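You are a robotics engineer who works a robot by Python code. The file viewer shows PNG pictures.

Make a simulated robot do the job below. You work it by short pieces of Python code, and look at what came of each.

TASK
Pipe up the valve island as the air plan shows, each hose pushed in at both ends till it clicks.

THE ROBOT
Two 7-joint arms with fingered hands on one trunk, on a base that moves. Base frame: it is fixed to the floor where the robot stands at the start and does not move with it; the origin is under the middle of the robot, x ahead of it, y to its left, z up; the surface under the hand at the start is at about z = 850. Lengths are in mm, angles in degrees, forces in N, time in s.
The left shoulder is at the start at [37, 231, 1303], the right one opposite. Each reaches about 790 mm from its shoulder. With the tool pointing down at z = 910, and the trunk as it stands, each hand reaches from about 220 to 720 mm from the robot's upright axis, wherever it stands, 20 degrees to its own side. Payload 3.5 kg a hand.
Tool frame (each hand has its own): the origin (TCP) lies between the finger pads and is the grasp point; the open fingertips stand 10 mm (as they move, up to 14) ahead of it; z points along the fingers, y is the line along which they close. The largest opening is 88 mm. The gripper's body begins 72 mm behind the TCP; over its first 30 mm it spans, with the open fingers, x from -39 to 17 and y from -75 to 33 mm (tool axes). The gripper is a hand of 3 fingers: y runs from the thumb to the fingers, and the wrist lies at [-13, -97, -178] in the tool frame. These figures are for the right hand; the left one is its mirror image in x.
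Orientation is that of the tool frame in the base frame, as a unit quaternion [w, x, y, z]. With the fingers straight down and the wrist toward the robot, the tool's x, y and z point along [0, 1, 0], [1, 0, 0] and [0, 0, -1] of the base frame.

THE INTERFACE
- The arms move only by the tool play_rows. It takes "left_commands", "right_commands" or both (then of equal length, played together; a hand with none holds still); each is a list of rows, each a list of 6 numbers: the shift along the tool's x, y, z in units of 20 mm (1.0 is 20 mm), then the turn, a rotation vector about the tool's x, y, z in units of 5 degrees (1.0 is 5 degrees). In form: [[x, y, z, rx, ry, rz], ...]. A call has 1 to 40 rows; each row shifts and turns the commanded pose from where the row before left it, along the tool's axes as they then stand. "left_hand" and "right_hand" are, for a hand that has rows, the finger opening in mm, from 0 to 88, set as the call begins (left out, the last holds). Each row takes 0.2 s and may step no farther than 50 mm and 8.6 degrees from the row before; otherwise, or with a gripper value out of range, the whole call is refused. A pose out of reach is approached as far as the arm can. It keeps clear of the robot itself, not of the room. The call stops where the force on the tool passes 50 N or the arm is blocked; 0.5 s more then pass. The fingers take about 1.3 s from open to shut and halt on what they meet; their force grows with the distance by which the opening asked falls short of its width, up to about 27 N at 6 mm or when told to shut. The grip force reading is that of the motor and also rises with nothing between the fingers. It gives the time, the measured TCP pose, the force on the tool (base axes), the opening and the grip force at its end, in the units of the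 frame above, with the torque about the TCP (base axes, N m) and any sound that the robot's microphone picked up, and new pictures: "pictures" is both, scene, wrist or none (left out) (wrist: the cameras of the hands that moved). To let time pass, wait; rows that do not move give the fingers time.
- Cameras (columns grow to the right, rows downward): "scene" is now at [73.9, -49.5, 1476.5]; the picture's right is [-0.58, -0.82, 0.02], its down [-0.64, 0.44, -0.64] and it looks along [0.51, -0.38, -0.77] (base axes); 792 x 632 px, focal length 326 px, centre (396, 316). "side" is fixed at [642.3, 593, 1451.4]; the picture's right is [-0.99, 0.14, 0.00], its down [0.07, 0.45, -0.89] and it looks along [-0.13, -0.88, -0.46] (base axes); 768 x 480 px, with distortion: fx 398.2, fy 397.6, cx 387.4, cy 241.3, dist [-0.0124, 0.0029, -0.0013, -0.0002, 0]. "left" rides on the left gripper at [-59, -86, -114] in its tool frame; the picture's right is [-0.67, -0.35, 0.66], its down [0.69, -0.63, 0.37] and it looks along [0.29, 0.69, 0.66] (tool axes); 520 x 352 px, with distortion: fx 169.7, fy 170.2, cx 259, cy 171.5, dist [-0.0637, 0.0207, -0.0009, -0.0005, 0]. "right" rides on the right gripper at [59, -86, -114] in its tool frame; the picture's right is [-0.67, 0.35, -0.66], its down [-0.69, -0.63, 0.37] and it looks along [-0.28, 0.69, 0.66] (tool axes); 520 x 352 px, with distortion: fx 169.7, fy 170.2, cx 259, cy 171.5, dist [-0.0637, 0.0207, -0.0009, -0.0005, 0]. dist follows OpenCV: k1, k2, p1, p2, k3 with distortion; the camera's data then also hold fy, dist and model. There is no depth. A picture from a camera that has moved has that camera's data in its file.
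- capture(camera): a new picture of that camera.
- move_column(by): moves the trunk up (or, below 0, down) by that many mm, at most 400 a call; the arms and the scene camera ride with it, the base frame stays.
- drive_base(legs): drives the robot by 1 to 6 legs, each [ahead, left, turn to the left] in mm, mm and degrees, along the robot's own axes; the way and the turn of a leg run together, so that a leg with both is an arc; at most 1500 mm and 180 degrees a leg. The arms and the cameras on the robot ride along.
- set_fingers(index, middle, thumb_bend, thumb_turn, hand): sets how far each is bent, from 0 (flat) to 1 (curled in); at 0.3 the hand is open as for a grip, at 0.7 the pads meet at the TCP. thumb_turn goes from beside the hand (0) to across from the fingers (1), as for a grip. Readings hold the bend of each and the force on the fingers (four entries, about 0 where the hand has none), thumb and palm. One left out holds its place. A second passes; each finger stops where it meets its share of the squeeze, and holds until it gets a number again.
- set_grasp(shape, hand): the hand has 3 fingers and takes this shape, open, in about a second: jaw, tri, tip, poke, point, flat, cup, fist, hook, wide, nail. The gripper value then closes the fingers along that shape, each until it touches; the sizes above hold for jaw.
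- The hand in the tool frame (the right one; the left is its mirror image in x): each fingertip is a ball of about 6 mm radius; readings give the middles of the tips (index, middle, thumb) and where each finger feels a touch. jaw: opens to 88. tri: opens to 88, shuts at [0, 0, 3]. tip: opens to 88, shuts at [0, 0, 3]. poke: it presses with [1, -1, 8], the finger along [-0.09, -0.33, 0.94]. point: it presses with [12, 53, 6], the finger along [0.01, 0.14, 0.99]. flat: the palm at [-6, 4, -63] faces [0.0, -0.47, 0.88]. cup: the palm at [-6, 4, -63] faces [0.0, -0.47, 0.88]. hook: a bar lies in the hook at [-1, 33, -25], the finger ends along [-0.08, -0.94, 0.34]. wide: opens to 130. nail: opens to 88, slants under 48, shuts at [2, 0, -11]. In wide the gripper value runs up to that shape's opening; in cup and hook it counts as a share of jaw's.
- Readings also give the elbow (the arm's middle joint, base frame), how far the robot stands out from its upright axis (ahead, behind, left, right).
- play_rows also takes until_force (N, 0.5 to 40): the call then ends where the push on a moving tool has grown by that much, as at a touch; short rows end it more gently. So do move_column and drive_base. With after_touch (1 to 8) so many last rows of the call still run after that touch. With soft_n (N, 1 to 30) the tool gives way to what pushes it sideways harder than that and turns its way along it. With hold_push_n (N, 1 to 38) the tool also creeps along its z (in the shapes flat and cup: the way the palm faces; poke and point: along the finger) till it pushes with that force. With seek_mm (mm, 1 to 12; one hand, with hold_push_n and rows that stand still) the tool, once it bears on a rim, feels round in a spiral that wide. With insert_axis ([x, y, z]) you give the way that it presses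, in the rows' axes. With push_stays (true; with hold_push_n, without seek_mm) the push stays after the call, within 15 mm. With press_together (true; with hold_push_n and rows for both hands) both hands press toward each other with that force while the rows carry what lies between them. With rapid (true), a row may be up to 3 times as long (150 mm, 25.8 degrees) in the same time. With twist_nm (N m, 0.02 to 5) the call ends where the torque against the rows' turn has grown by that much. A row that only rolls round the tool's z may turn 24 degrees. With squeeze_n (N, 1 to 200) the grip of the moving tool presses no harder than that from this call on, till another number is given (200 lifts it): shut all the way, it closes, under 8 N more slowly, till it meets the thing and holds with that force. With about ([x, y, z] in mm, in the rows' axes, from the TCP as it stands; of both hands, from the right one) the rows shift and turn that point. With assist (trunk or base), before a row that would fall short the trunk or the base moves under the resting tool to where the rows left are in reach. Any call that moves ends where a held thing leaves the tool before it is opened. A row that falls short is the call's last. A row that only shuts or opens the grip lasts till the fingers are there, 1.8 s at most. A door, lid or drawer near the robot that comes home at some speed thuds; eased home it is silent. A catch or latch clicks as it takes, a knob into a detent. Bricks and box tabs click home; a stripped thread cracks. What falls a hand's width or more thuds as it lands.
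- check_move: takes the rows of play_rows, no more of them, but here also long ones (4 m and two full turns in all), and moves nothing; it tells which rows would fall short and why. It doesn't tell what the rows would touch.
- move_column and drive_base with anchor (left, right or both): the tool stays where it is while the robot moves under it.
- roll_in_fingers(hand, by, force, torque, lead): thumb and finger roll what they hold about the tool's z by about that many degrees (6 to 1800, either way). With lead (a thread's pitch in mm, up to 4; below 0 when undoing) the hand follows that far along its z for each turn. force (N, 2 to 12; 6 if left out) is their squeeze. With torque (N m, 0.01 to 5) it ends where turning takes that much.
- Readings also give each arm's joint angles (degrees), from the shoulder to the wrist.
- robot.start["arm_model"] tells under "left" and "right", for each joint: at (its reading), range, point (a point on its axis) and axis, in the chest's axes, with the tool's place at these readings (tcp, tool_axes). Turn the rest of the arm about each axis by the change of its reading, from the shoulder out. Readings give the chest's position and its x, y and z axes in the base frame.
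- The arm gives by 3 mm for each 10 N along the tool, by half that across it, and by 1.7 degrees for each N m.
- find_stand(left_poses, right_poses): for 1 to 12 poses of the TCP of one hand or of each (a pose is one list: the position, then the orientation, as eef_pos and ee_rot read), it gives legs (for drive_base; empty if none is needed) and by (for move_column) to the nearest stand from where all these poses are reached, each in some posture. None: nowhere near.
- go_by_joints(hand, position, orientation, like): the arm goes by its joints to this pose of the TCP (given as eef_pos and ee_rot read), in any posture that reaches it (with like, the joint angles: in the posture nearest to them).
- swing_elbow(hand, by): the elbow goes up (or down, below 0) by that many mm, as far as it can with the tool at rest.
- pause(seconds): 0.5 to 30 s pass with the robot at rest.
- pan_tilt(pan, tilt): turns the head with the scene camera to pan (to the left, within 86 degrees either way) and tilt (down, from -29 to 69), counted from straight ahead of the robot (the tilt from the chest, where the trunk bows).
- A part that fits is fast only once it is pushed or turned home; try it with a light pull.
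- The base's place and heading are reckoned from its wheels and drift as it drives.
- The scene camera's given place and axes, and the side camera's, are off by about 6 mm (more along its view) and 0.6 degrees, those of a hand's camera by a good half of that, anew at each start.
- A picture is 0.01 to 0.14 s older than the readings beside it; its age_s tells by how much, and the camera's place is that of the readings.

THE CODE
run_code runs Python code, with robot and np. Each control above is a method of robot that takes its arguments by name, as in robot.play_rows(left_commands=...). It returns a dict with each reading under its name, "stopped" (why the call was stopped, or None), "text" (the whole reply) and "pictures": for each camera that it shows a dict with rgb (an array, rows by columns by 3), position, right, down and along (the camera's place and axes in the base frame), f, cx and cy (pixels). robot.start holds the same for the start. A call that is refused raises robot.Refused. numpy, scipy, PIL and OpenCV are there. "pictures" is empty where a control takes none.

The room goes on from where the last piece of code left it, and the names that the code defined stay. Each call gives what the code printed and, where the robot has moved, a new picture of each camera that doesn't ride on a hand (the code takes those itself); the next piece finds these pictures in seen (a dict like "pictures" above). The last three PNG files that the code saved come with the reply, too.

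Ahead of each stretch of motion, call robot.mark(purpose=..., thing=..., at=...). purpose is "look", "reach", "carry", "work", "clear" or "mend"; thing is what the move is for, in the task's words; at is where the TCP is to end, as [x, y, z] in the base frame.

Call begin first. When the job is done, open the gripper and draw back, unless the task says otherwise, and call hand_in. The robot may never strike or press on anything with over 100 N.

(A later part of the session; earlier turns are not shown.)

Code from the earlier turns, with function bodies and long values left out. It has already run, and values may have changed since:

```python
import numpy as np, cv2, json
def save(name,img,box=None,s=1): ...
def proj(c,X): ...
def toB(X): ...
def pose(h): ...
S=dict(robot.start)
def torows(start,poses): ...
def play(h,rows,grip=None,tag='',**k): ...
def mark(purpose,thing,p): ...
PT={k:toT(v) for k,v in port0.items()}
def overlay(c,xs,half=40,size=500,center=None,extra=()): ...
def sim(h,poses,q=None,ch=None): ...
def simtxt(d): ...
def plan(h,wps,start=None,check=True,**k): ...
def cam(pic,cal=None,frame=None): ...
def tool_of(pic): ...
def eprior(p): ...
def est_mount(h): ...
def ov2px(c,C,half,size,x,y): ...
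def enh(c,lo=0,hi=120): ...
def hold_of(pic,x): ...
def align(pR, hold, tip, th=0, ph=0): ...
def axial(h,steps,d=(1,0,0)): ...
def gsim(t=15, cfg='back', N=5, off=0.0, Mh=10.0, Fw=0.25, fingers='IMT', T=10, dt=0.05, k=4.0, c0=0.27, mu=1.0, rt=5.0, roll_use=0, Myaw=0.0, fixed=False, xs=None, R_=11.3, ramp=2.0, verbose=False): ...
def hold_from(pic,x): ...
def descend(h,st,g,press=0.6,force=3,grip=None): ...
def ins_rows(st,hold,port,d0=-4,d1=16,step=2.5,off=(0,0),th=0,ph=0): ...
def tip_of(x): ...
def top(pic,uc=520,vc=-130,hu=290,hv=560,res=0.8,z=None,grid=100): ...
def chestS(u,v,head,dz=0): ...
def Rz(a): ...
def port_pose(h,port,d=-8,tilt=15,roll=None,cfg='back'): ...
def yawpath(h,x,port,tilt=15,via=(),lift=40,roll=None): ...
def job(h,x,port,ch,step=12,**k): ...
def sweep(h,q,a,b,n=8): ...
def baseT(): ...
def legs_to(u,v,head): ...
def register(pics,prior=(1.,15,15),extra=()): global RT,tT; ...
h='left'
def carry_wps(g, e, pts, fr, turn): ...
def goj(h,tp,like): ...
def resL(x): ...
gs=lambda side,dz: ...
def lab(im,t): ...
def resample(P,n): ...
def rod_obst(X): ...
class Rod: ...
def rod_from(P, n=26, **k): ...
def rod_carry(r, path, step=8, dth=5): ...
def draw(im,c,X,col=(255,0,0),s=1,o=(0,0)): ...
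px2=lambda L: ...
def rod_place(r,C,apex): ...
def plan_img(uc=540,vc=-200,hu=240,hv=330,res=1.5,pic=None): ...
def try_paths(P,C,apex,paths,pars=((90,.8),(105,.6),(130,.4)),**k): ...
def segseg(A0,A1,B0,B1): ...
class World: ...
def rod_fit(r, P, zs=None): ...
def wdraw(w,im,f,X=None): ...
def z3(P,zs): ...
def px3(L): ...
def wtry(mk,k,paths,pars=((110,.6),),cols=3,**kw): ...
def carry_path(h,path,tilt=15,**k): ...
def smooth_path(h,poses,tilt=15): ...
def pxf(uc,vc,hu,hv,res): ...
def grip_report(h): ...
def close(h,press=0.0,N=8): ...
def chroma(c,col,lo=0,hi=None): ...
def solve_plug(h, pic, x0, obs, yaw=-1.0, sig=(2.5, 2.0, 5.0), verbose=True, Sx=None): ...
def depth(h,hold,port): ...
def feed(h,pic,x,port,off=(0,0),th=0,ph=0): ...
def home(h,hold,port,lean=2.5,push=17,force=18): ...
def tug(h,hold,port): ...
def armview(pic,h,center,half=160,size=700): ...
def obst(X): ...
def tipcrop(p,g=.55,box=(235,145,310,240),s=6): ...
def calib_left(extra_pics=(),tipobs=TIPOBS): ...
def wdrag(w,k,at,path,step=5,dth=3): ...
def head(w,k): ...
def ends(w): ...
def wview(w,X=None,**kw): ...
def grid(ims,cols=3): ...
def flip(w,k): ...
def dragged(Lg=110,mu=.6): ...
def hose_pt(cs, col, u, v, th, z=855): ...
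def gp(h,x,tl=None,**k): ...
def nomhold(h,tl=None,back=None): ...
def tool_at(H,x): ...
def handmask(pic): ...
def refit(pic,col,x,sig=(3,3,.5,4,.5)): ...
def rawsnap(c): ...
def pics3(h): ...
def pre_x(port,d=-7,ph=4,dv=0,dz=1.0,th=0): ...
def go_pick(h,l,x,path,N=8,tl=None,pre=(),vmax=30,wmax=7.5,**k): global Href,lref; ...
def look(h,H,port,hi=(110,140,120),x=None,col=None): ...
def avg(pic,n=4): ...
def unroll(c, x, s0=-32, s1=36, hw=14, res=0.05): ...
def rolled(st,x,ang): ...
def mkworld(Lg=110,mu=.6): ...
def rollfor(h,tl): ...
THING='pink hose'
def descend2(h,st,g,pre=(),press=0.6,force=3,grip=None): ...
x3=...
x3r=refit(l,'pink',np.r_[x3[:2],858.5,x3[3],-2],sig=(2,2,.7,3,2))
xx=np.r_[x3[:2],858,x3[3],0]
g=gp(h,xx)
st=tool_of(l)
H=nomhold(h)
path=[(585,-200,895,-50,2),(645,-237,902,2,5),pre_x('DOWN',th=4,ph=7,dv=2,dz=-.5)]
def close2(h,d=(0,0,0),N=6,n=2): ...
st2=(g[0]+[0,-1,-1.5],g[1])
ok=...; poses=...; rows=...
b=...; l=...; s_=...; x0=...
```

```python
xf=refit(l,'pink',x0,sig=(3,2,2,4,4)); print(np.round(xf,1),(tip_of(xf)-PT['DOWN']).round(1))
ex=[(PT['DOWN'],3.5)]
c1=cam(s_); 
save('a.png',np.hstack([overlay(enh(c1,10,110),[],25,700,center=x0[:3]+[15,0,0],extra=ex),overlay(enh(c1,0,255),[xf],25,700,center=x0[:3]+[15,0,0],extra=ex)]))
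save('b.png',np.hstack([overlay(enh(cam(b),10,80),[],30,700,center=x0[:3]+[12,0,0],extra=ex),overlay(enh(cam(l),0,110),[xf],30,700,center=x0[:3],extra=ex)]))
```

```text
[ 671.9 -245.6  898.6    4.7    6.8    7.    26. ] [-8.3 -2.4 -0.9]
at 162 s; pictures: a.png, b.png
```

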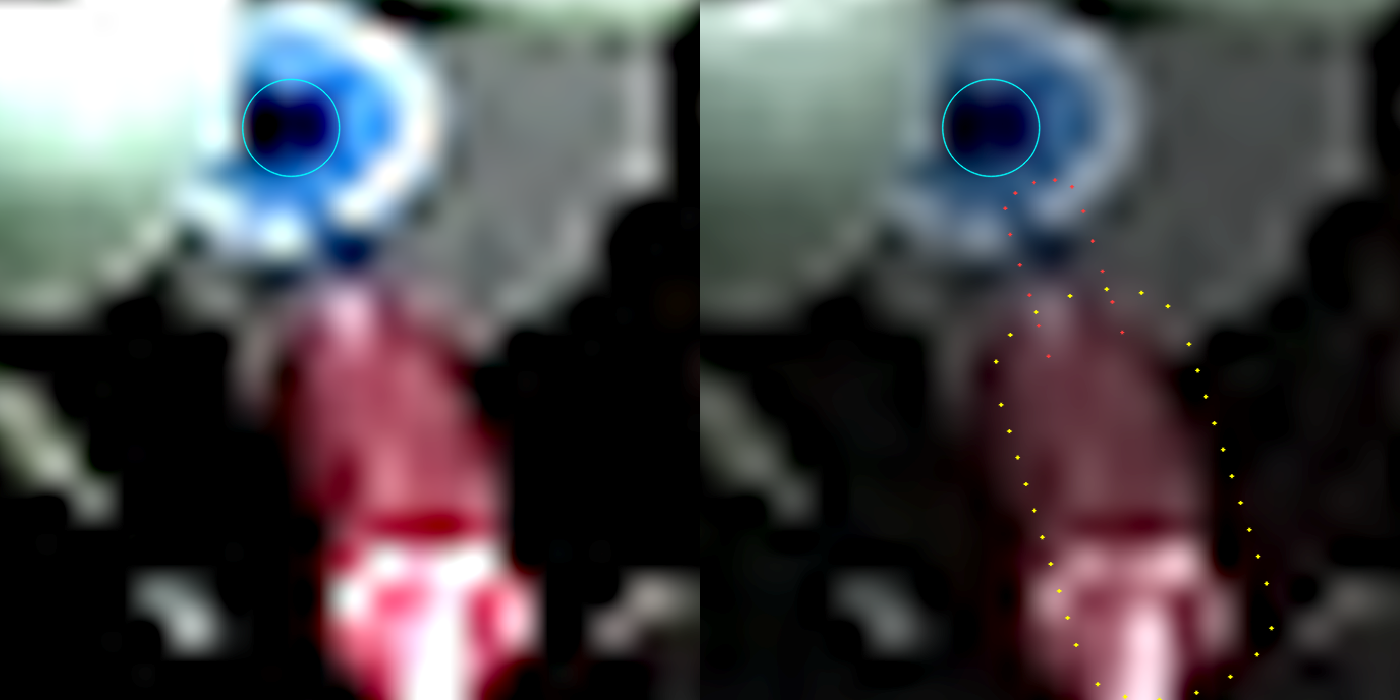

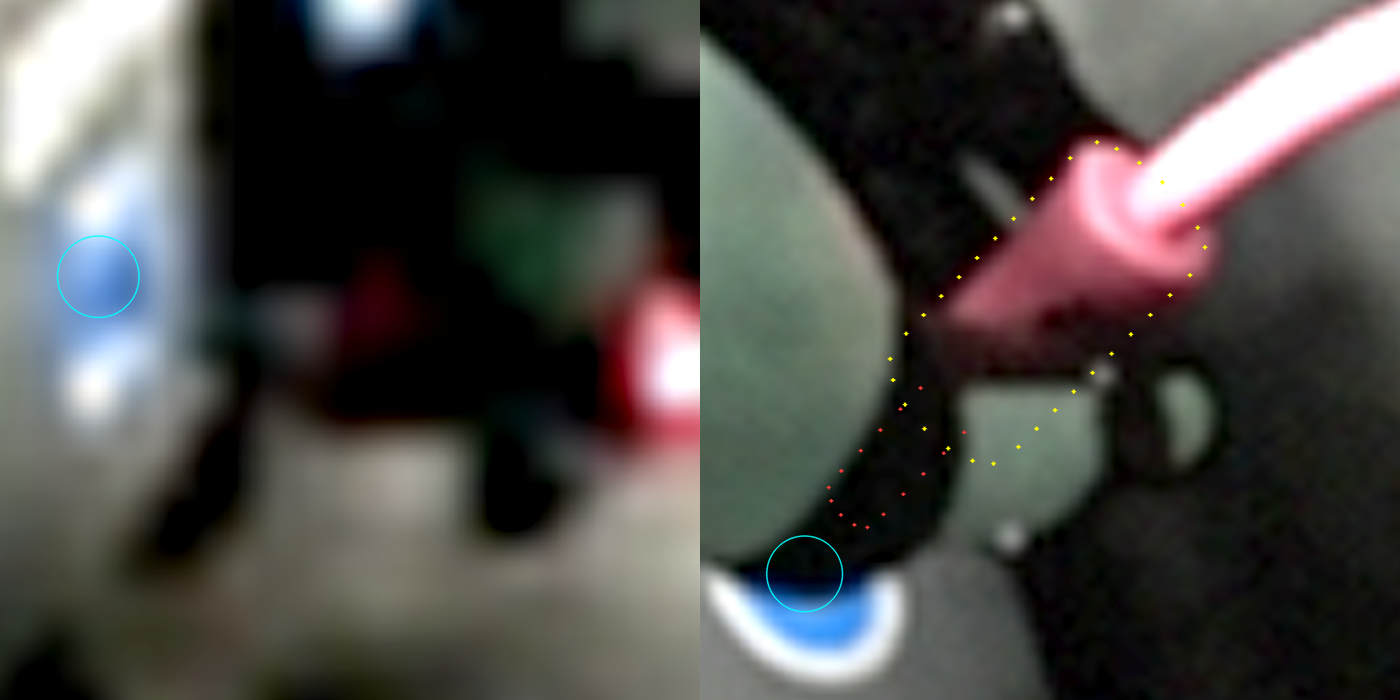

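```python
cl,cs,cb=cam(l),cam(s_),cam(b)
obs=[('pt',cl,-13,ov2px(cl,x0[:3],30,700,446,206),.6),
     ('pt',cs,-13,ov2px(cs,x0[:3]+[15,0,0],25,700,435,615),1.0),
     ('ln',cs,ov2px(cs,x0[:3]+[15,0,0],25,700,380,400),.7),
     ('ln',cs,ov2px(cs,x0[:3]+[15,0,0],25,700,345,265),.8),
     ('ln',cb,ov2px(cb,x0[:3]+[12,0,0],30,700,270,325),1.0)]
xs=solve_plug(h,l,x0,obs,yaw=3); print((tip_of(xs)-PT['DOWN']).round(1))
save('a.png',np.hstack([overlay(enh(cs,0,160),[xs],30,600,center=x0[:3]+[10,0,0],extra=ex),overlay(enh(cl,0,110),[xs],30,600,center=x0[:3],extra=ex),overlay(enh(cb,0,100),[xs],30,600,center=x0[:3]+[10,0,0],extra=ex)]))
print(cs['position'],cb['position'],cl['position'])
```

```text
x [ 669.9 -243.1  900.     1.1   -0.3] d [-3.8 -0.9  1.9 -3.2 -7.3] tip sd [0.8 0.6 1.3] res [-1.4  1.2 -1.5  1.3  0.1 -0.1  0.9 -0.3  0.8  0.6  0.4 -0.5]
[-10.   -1.6  -3. ]
[ 105.9 -193.5 1403.6] [ 348.2  796.8 1449.6] [ 581.2 -160.1 1003.8]
at 162 s; pictures: a.png
```

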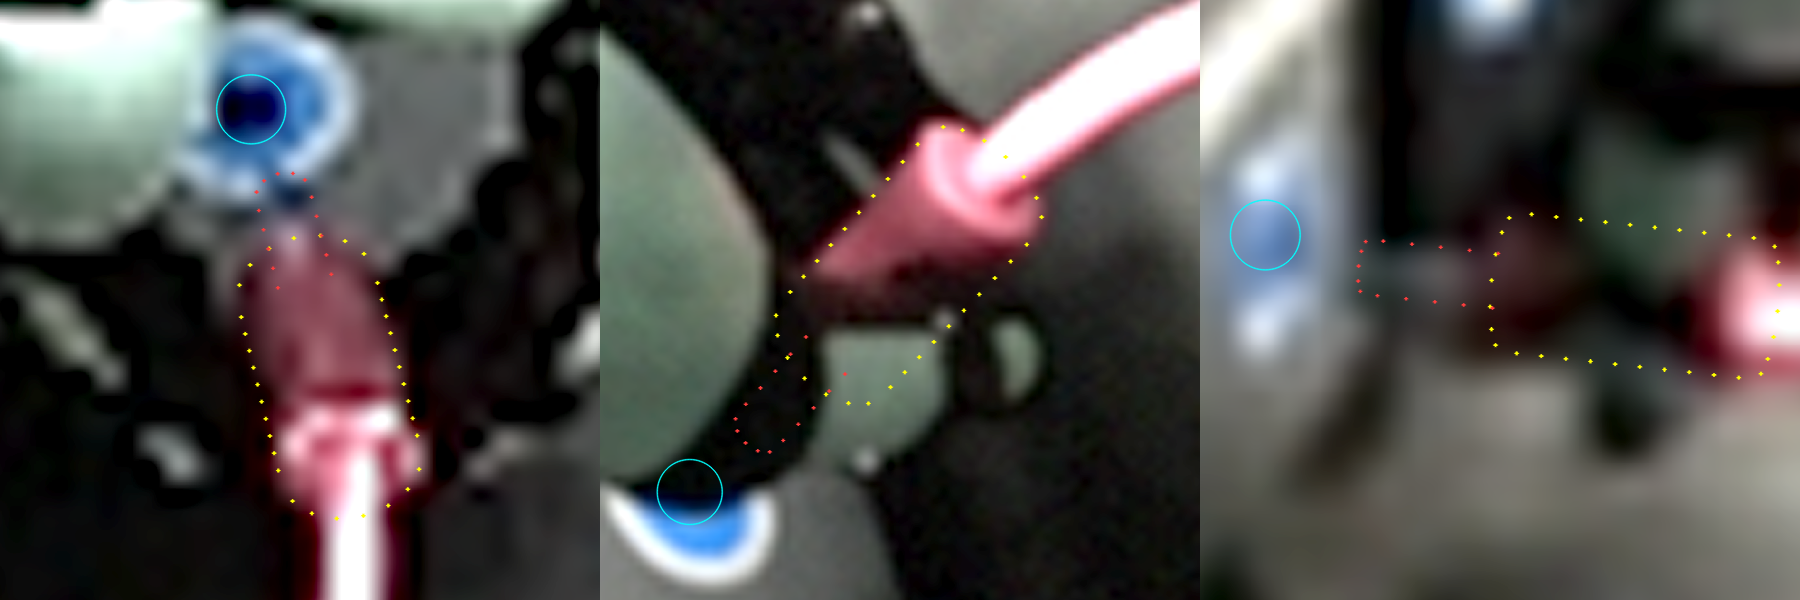

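```python
bias=ov2px(cb,x0[:3]+[10,0,0],30,600,68,257)-proj(cb,PT['DOWN'])[0]; print('side bias px',bias.round(2))
obs[-1]=('ln',cb,ov2px(cb,x0[:3]+[12,0,0],30,700,270,325)-bias,1.0)
obs2=obs+[('pt',cs,13,ov2px(cs,x0[:3]+[10,0,0],30,600,298,283),1.0)]
xs=solve_plug(h,l,x0,obs2,yaw=3); print((tip_of(xs)-PT['DOWN']).round(1))
def feed(h,pic,x,port,off=(0,0),th=0,ph=0,force=1.3,d0=-4.0,d1=8):
    hold=hold_of(pic,x); st=tool_of(pic); dd=(tip_of(x)-PT[port])[0]
    ds=([(dd+d0)/2] if dd<d0-4 else [])+[d0]+list(np.arange(d0+1.2,3.6,1.0))+list(np.arange(4.5,d1+.01,1.5))
    poses=[align(st,hold,PT[port]+[d,off[0],off[1]],th,ph) for d in ds]
    r=play(h,torows(st,poses),until_force=force); d=depth(h,hold,port); print('  tip at',d.round(1),S.get('heard')); grip_report(h); return hold,d
```

```text
side bias px [0.1 0.7]
x [ 669.8 -243.   900.8    1.4    2.8] d [-3.9 -0.8  2.7 -2.8 -4.2] tip sd [0.7 0.6 1.1] res [-1.4  1.6 -0.8  1.  -0.1 -0.1  0.8 -0.4  0.8  0.6  0.4  0.   0.6 -0.3]
[-10.1  -1.3  -0.7]
at 162 s; pictures: none, as the robot has not moved
```

```python
mark('work','pink hose into LIFTER DOWN',PT['DOWN']-[14,0,0])
hold,d=feed(h,l,xs,'DOWN',th=0.5,ph=4)
if d[0]>=2.6:
    hd=home(h,hold,'DOWN',lean=3.5,push=max(8,20-d[0]))
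    if hd: F=tug(h,hold,'DOWN')
l,s_,b=pics3(h); x0=look(h,hold,'DOWN')
```

```text
left T [ 678.2 -241.9  901.1] q [  34.   73.  -39.   83. -104.   47.  130.] elbow [ 480.   84. 1144.] F [0.5 1.  0. ] w 7.7 gf 5.6 t 164.3
  STOPPED stopped in row 8 (left hand): the force on the tool changed by as much as was asked; the commanded pose now lies on the row's line, as far along as the tool got
   {'left_touch': [[-4.3, 5.1, -0.1], [10.2, 7.7, 1.8], [0.5, -6.8, -0.8]], "left joints allow a turn about the tool's z of": [130.0, -20.0], 'stopped in row 8 (left hand)': "the force on the tool changed by as much as was asked; the commanded pose now lies on the row's line, as far along as the tool got"}
  tip at [-0.1 -0.4  0.4] None
  F [2.3, 2.9, 5.8] tips [[-5.3, 9.4, 2.4], [10.1, 11.0, 2.5], [0.4, -10.1, 3.8]] touch-tip [[1.0, -4.3, -2.5], [0.1, -3.3, -0.7], [0.1, 3.3, -4.6]]
nominal [ 680.4 -241.   900.5    0.5    4. ] tip [ 0.4  0.2 -0.4]
at 164 s; pictures: scene, side, a.png, b.png
```

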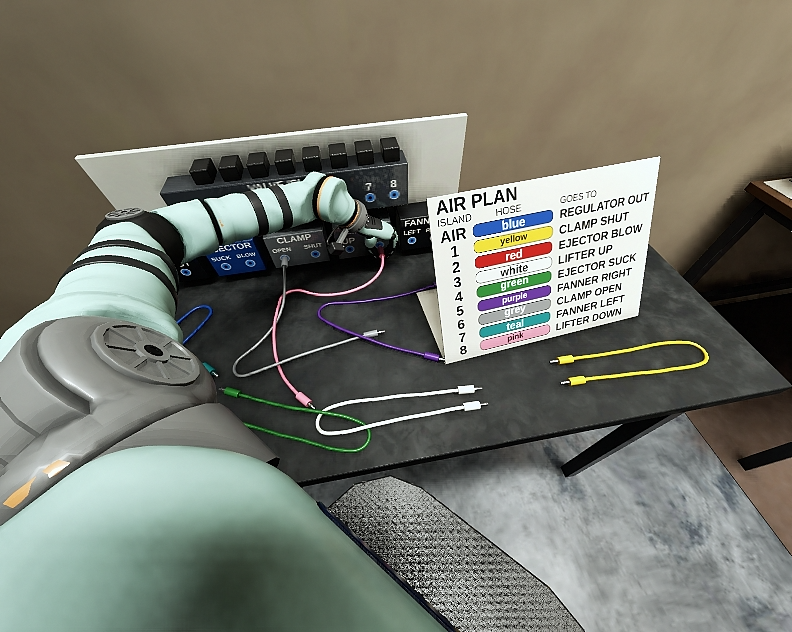

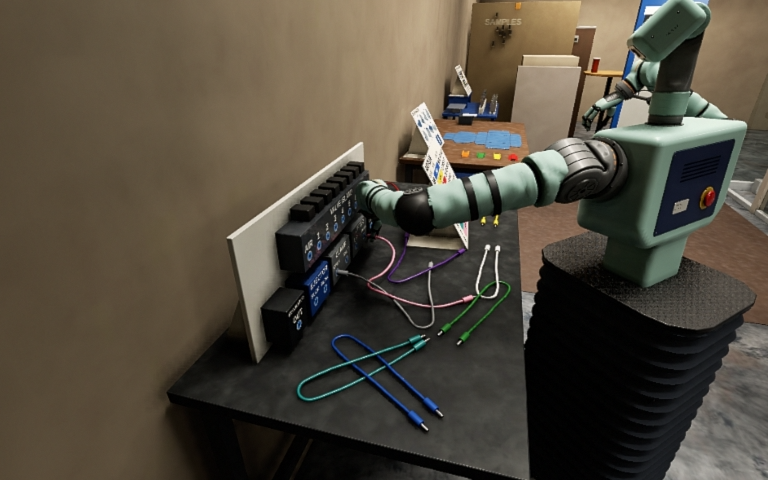

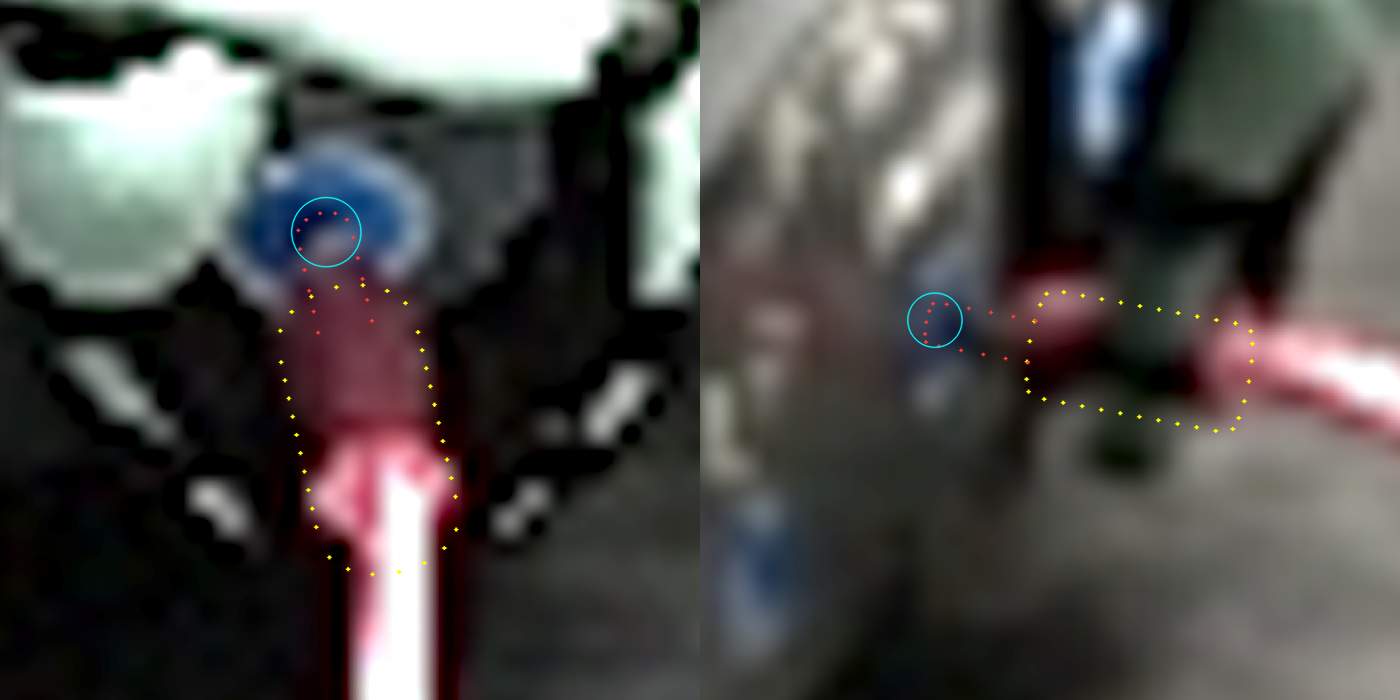

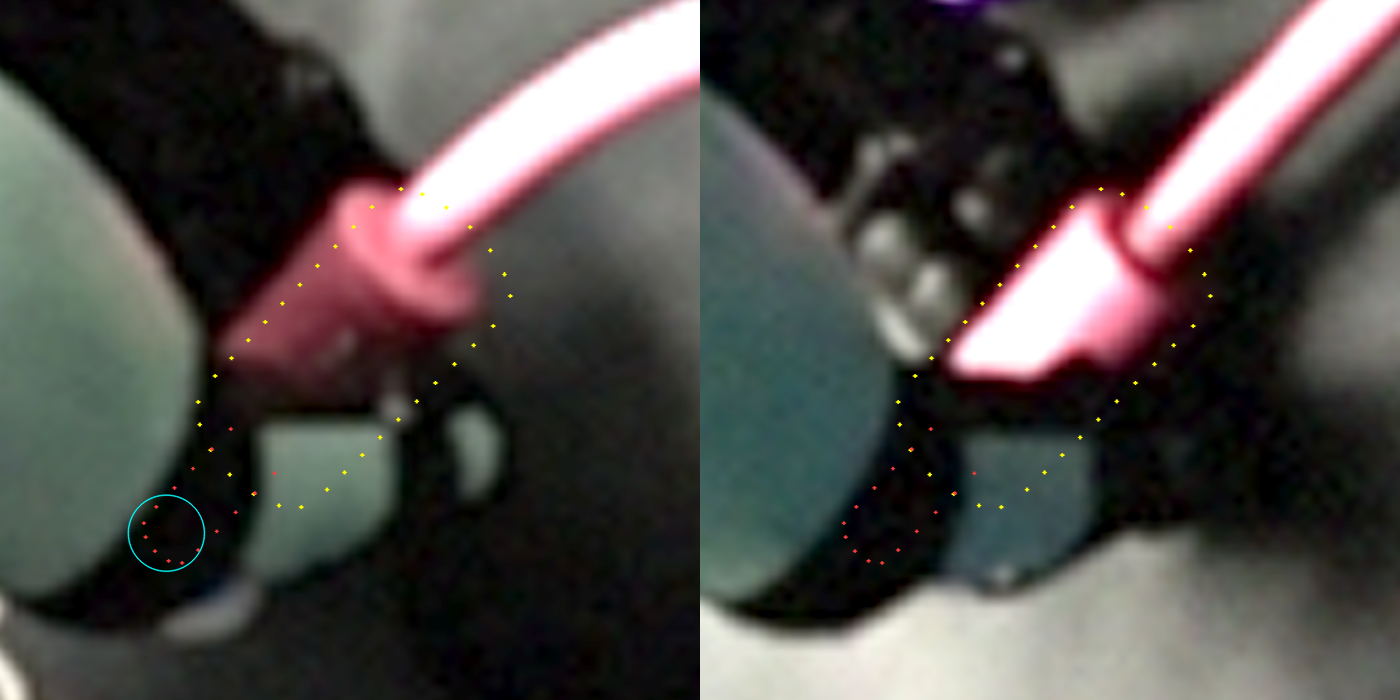

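```python
cl,cs,cb=cam(l),cam(s_),cam(b); C=x0[:3]+[12,0,0]
bias=ov2px(cb,C,45,700,238,335)-proj(cb,PT['DOWN'])[0]; print(bias)
obs=[('pt',cl,-13,ov2px(cl,x0[:3],30,700,407,245),.6),
     ('pt',cs,-13,ov2px(cs,C,35,700,382,487),1.0),
     ('pt',cs,13,ov2px(cs,C,35,700,345,320),1.0),
     ('pt',cb,13,ov2px(cb,C,45,700,312,325)-bias,1.3)]
xs=solve_plug(h,l,x0,obs,yaw=2,sig=(3,3,6)); print((tip_of(xs)-PT['DOWN']).round(1))
save('a.png',np.hstack([overlay(enh(cs,0,160),[xs],30,600,center=x0[:3]+[10,0,0],extra=ex),overlay(enh(cl,0,110),[xs],30,600,center=x0[:3],extra=ex),overlay(enh(cb,0,100),[xs],30,600,center=x0[:3]+[10,0,0],extra=ex)]))
print(hold_of(l,xs))
```

```text
[0.2 0.6]
x [ 681.3 -241.   903.6    1.6    2.5] d [ 1.  -0.   3.1  1.1 -1.5] tip sd [0.7 0.9 1.5] res [ 0.4  1.  -0.3  0.4 -0.2 -0.2  1.   0.5  0.2 -0.4 -1.1  2.5  1.4]
[1.4 0.7 2. ]
{'C': array([ 3.2, -0.2, -2.7]), 'a': array([1. , 0. , 0.2])}
at 164 s; pictures: a.png
```

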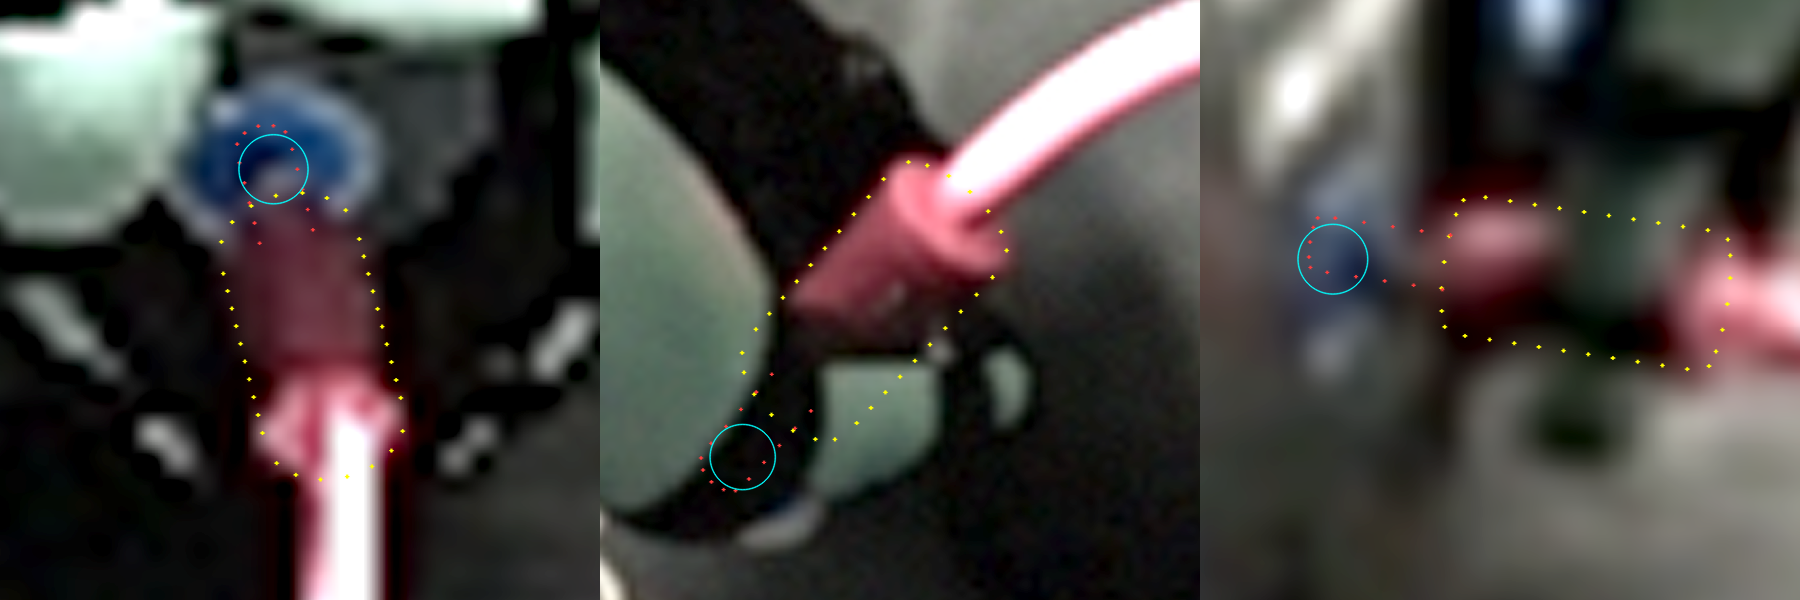

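```python
hold=hold_of(l,xs); d0=depth(h,hold,'DOWN')
r=play(h,axial(h,[1.5]*5),until_force=3.5); d=depth(h,hold,'DOWN'); print(d0.round(1),d.round(1)); grip_report(h)
if d[0]-d0[0]>=3.2:
    hd=home(h,hold,'DOWN',lean=3.5,push=max(8,19-d[0]))
    if hd: F=tug(h,hold,'DOWN')
l,s_,b=pics3(h); x0=look(h,hold,'DOWN')
```

```text
left T [ 679.7 -239.6  901.1] q [  34.   72.  -39.   83. -103.   48.  130.] elbow [ 481.   83. 1138.] F [-1.7 -0.1 -0.9] w 5.8 gf 5.9 t 165.6
  STOPPED stopped in row 4 (left hand): the force on the tool changed by as much as was asked; the commanded pose now lies on the row's line, as far along as the tool got
   {'left_touch': [[-3.9, 6.0, -0.4], [10.1, 7.2, 1.6], [-0.2, -6.6, 1.2]], "left joints allow a turn about the tool's z of": [100.0, -20.0], 'stopped in row 4 (left hand)': "the force on the tool changed by as much as was asked; the commanded pose now lies on the row's line, as far along as the tool got"}
[0.9 0.1 2.8] [2.4 2.4 2.8]
  F [2.4, 3.4, 5.8] tips [[-5.3, 9.4, 2.4], [10.1, 11.0, 2.5], [0.4, -10.1, 3.8]] touch-tip [[1.4, -3.4, -2.8], [0.0, -3.8, -0.9], [-0.6, 3.5, -2.6]]
nominal [ 683.  -240.7  904.4    1.6    2.5] tip [3.1 1.1 2.8]
at 166 s; pictures: scene, side, a.png, b.png
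```

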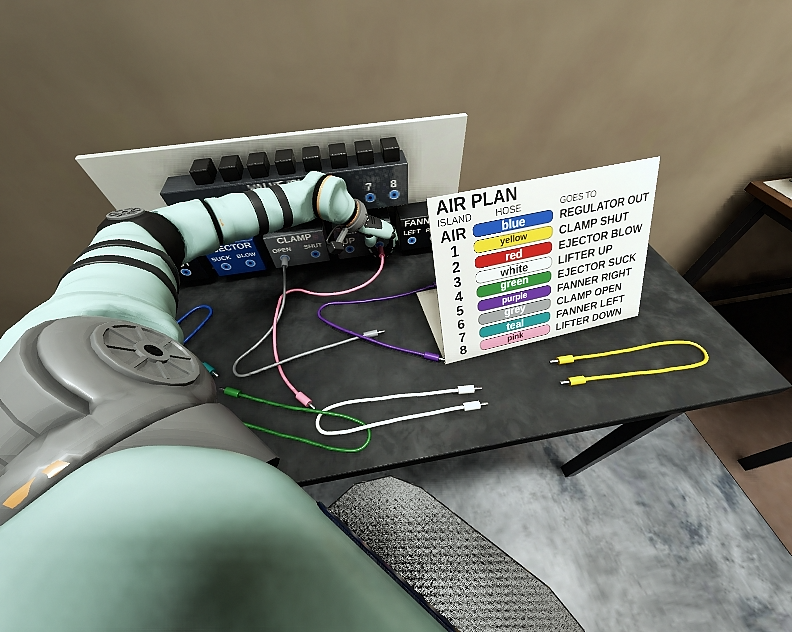

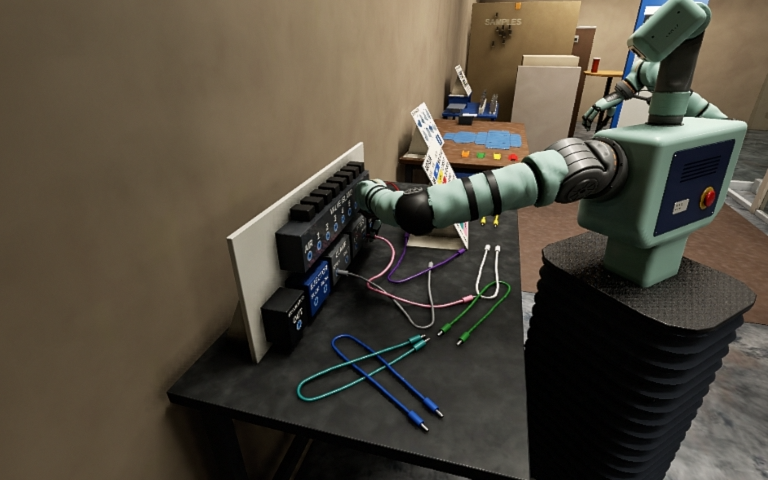

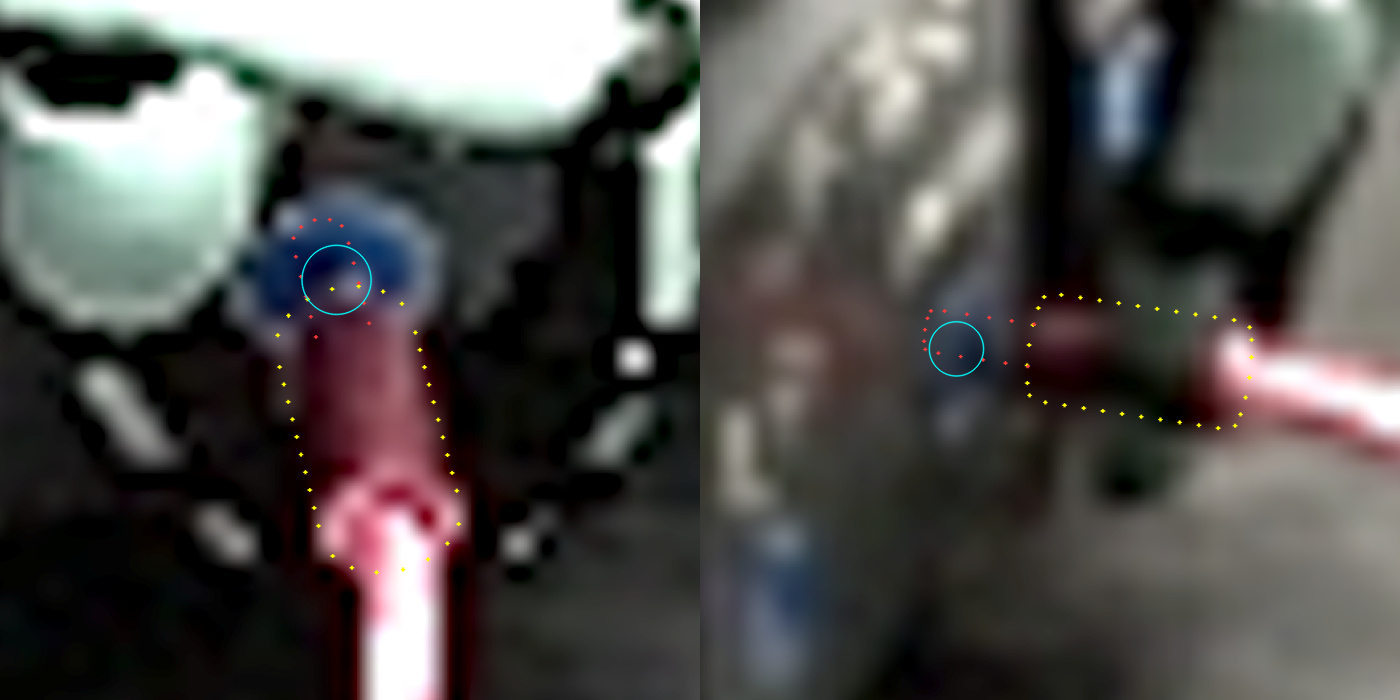

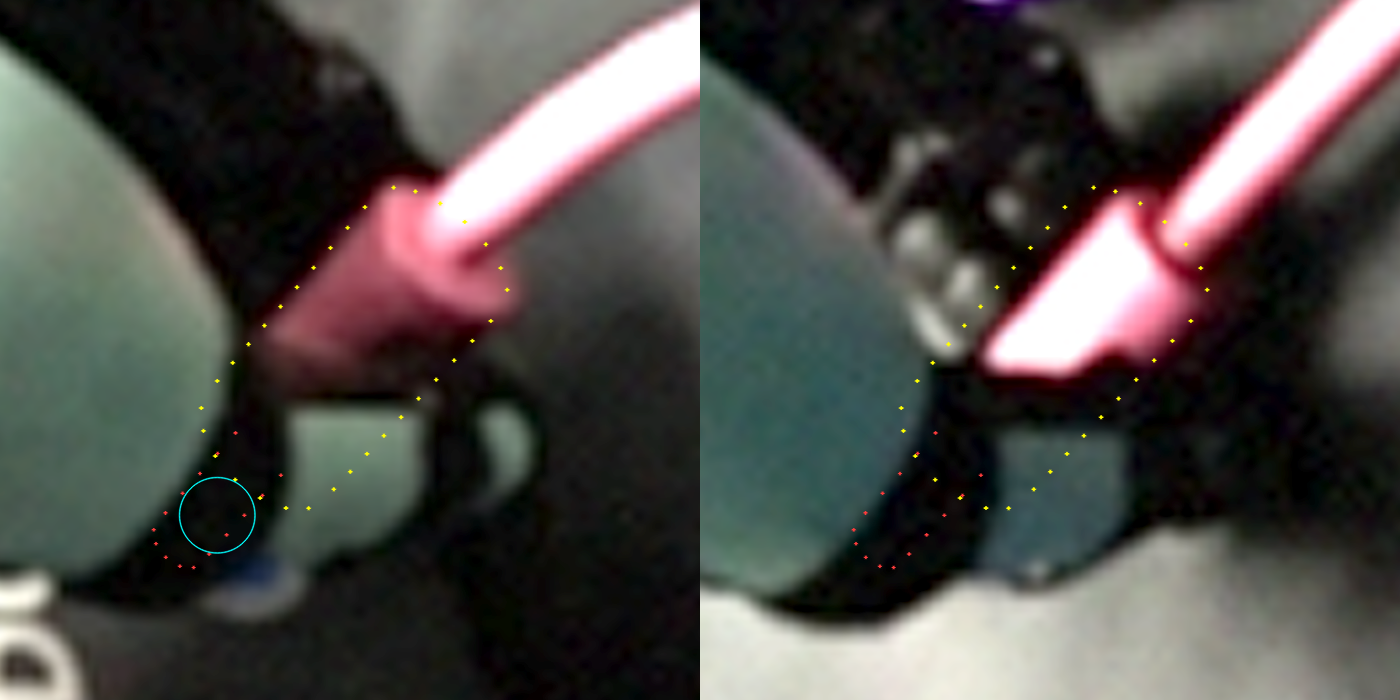

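```python
xs=np.array([683.0,-241.0,903.2,0.5,-2.0]); hold=hold_of(l,xs); print(depth(h,hold,'DOWN'))
hd=home(h,hold,'DOWN',lean=4,push=15)
if hd: F=tug(h,hold,'DOWN')
l,s_,b=pics3(h); x0=look(h,hold,'DOWN')
```

```text
[ 2.3  1.6 -0.6]
left T [ 692.1 -239.8  897. ] q [  34.   71.  -39.   81. -106.   45.  130.] elbow [ 480.   81. 1135.] F [-15.1   3.   -7. ] w 5.7 gf 20.3 t 167.7
   {'left_touch': [[-5.2, 6.0, -4.7], [8.8, 6.6, -0.3], [-2.2, -5.0, -5.4]], "left joints allow a turn about the tool's z of": [90.0, -20.0]}
  tip at [14.6  1.2 -2.7] heard None
  F [7.3, 6.8, 17.6] tips [[-6.5, 4.1, 2.0], [9.3, 9.2, 1.9], [-3.3, -5.1, 2.1]] touch-tip [[1.3, 1.9, -6.7], [-0.5, -2.6, -2.2], [1.1, 0.1, -7.5]]
nominal [ 694.7 -240.8  898.3    0.3    1.8] tip [14.8  0.3 -3.7]
at 168 s; pictures: scene, side, a.png, b.png
```

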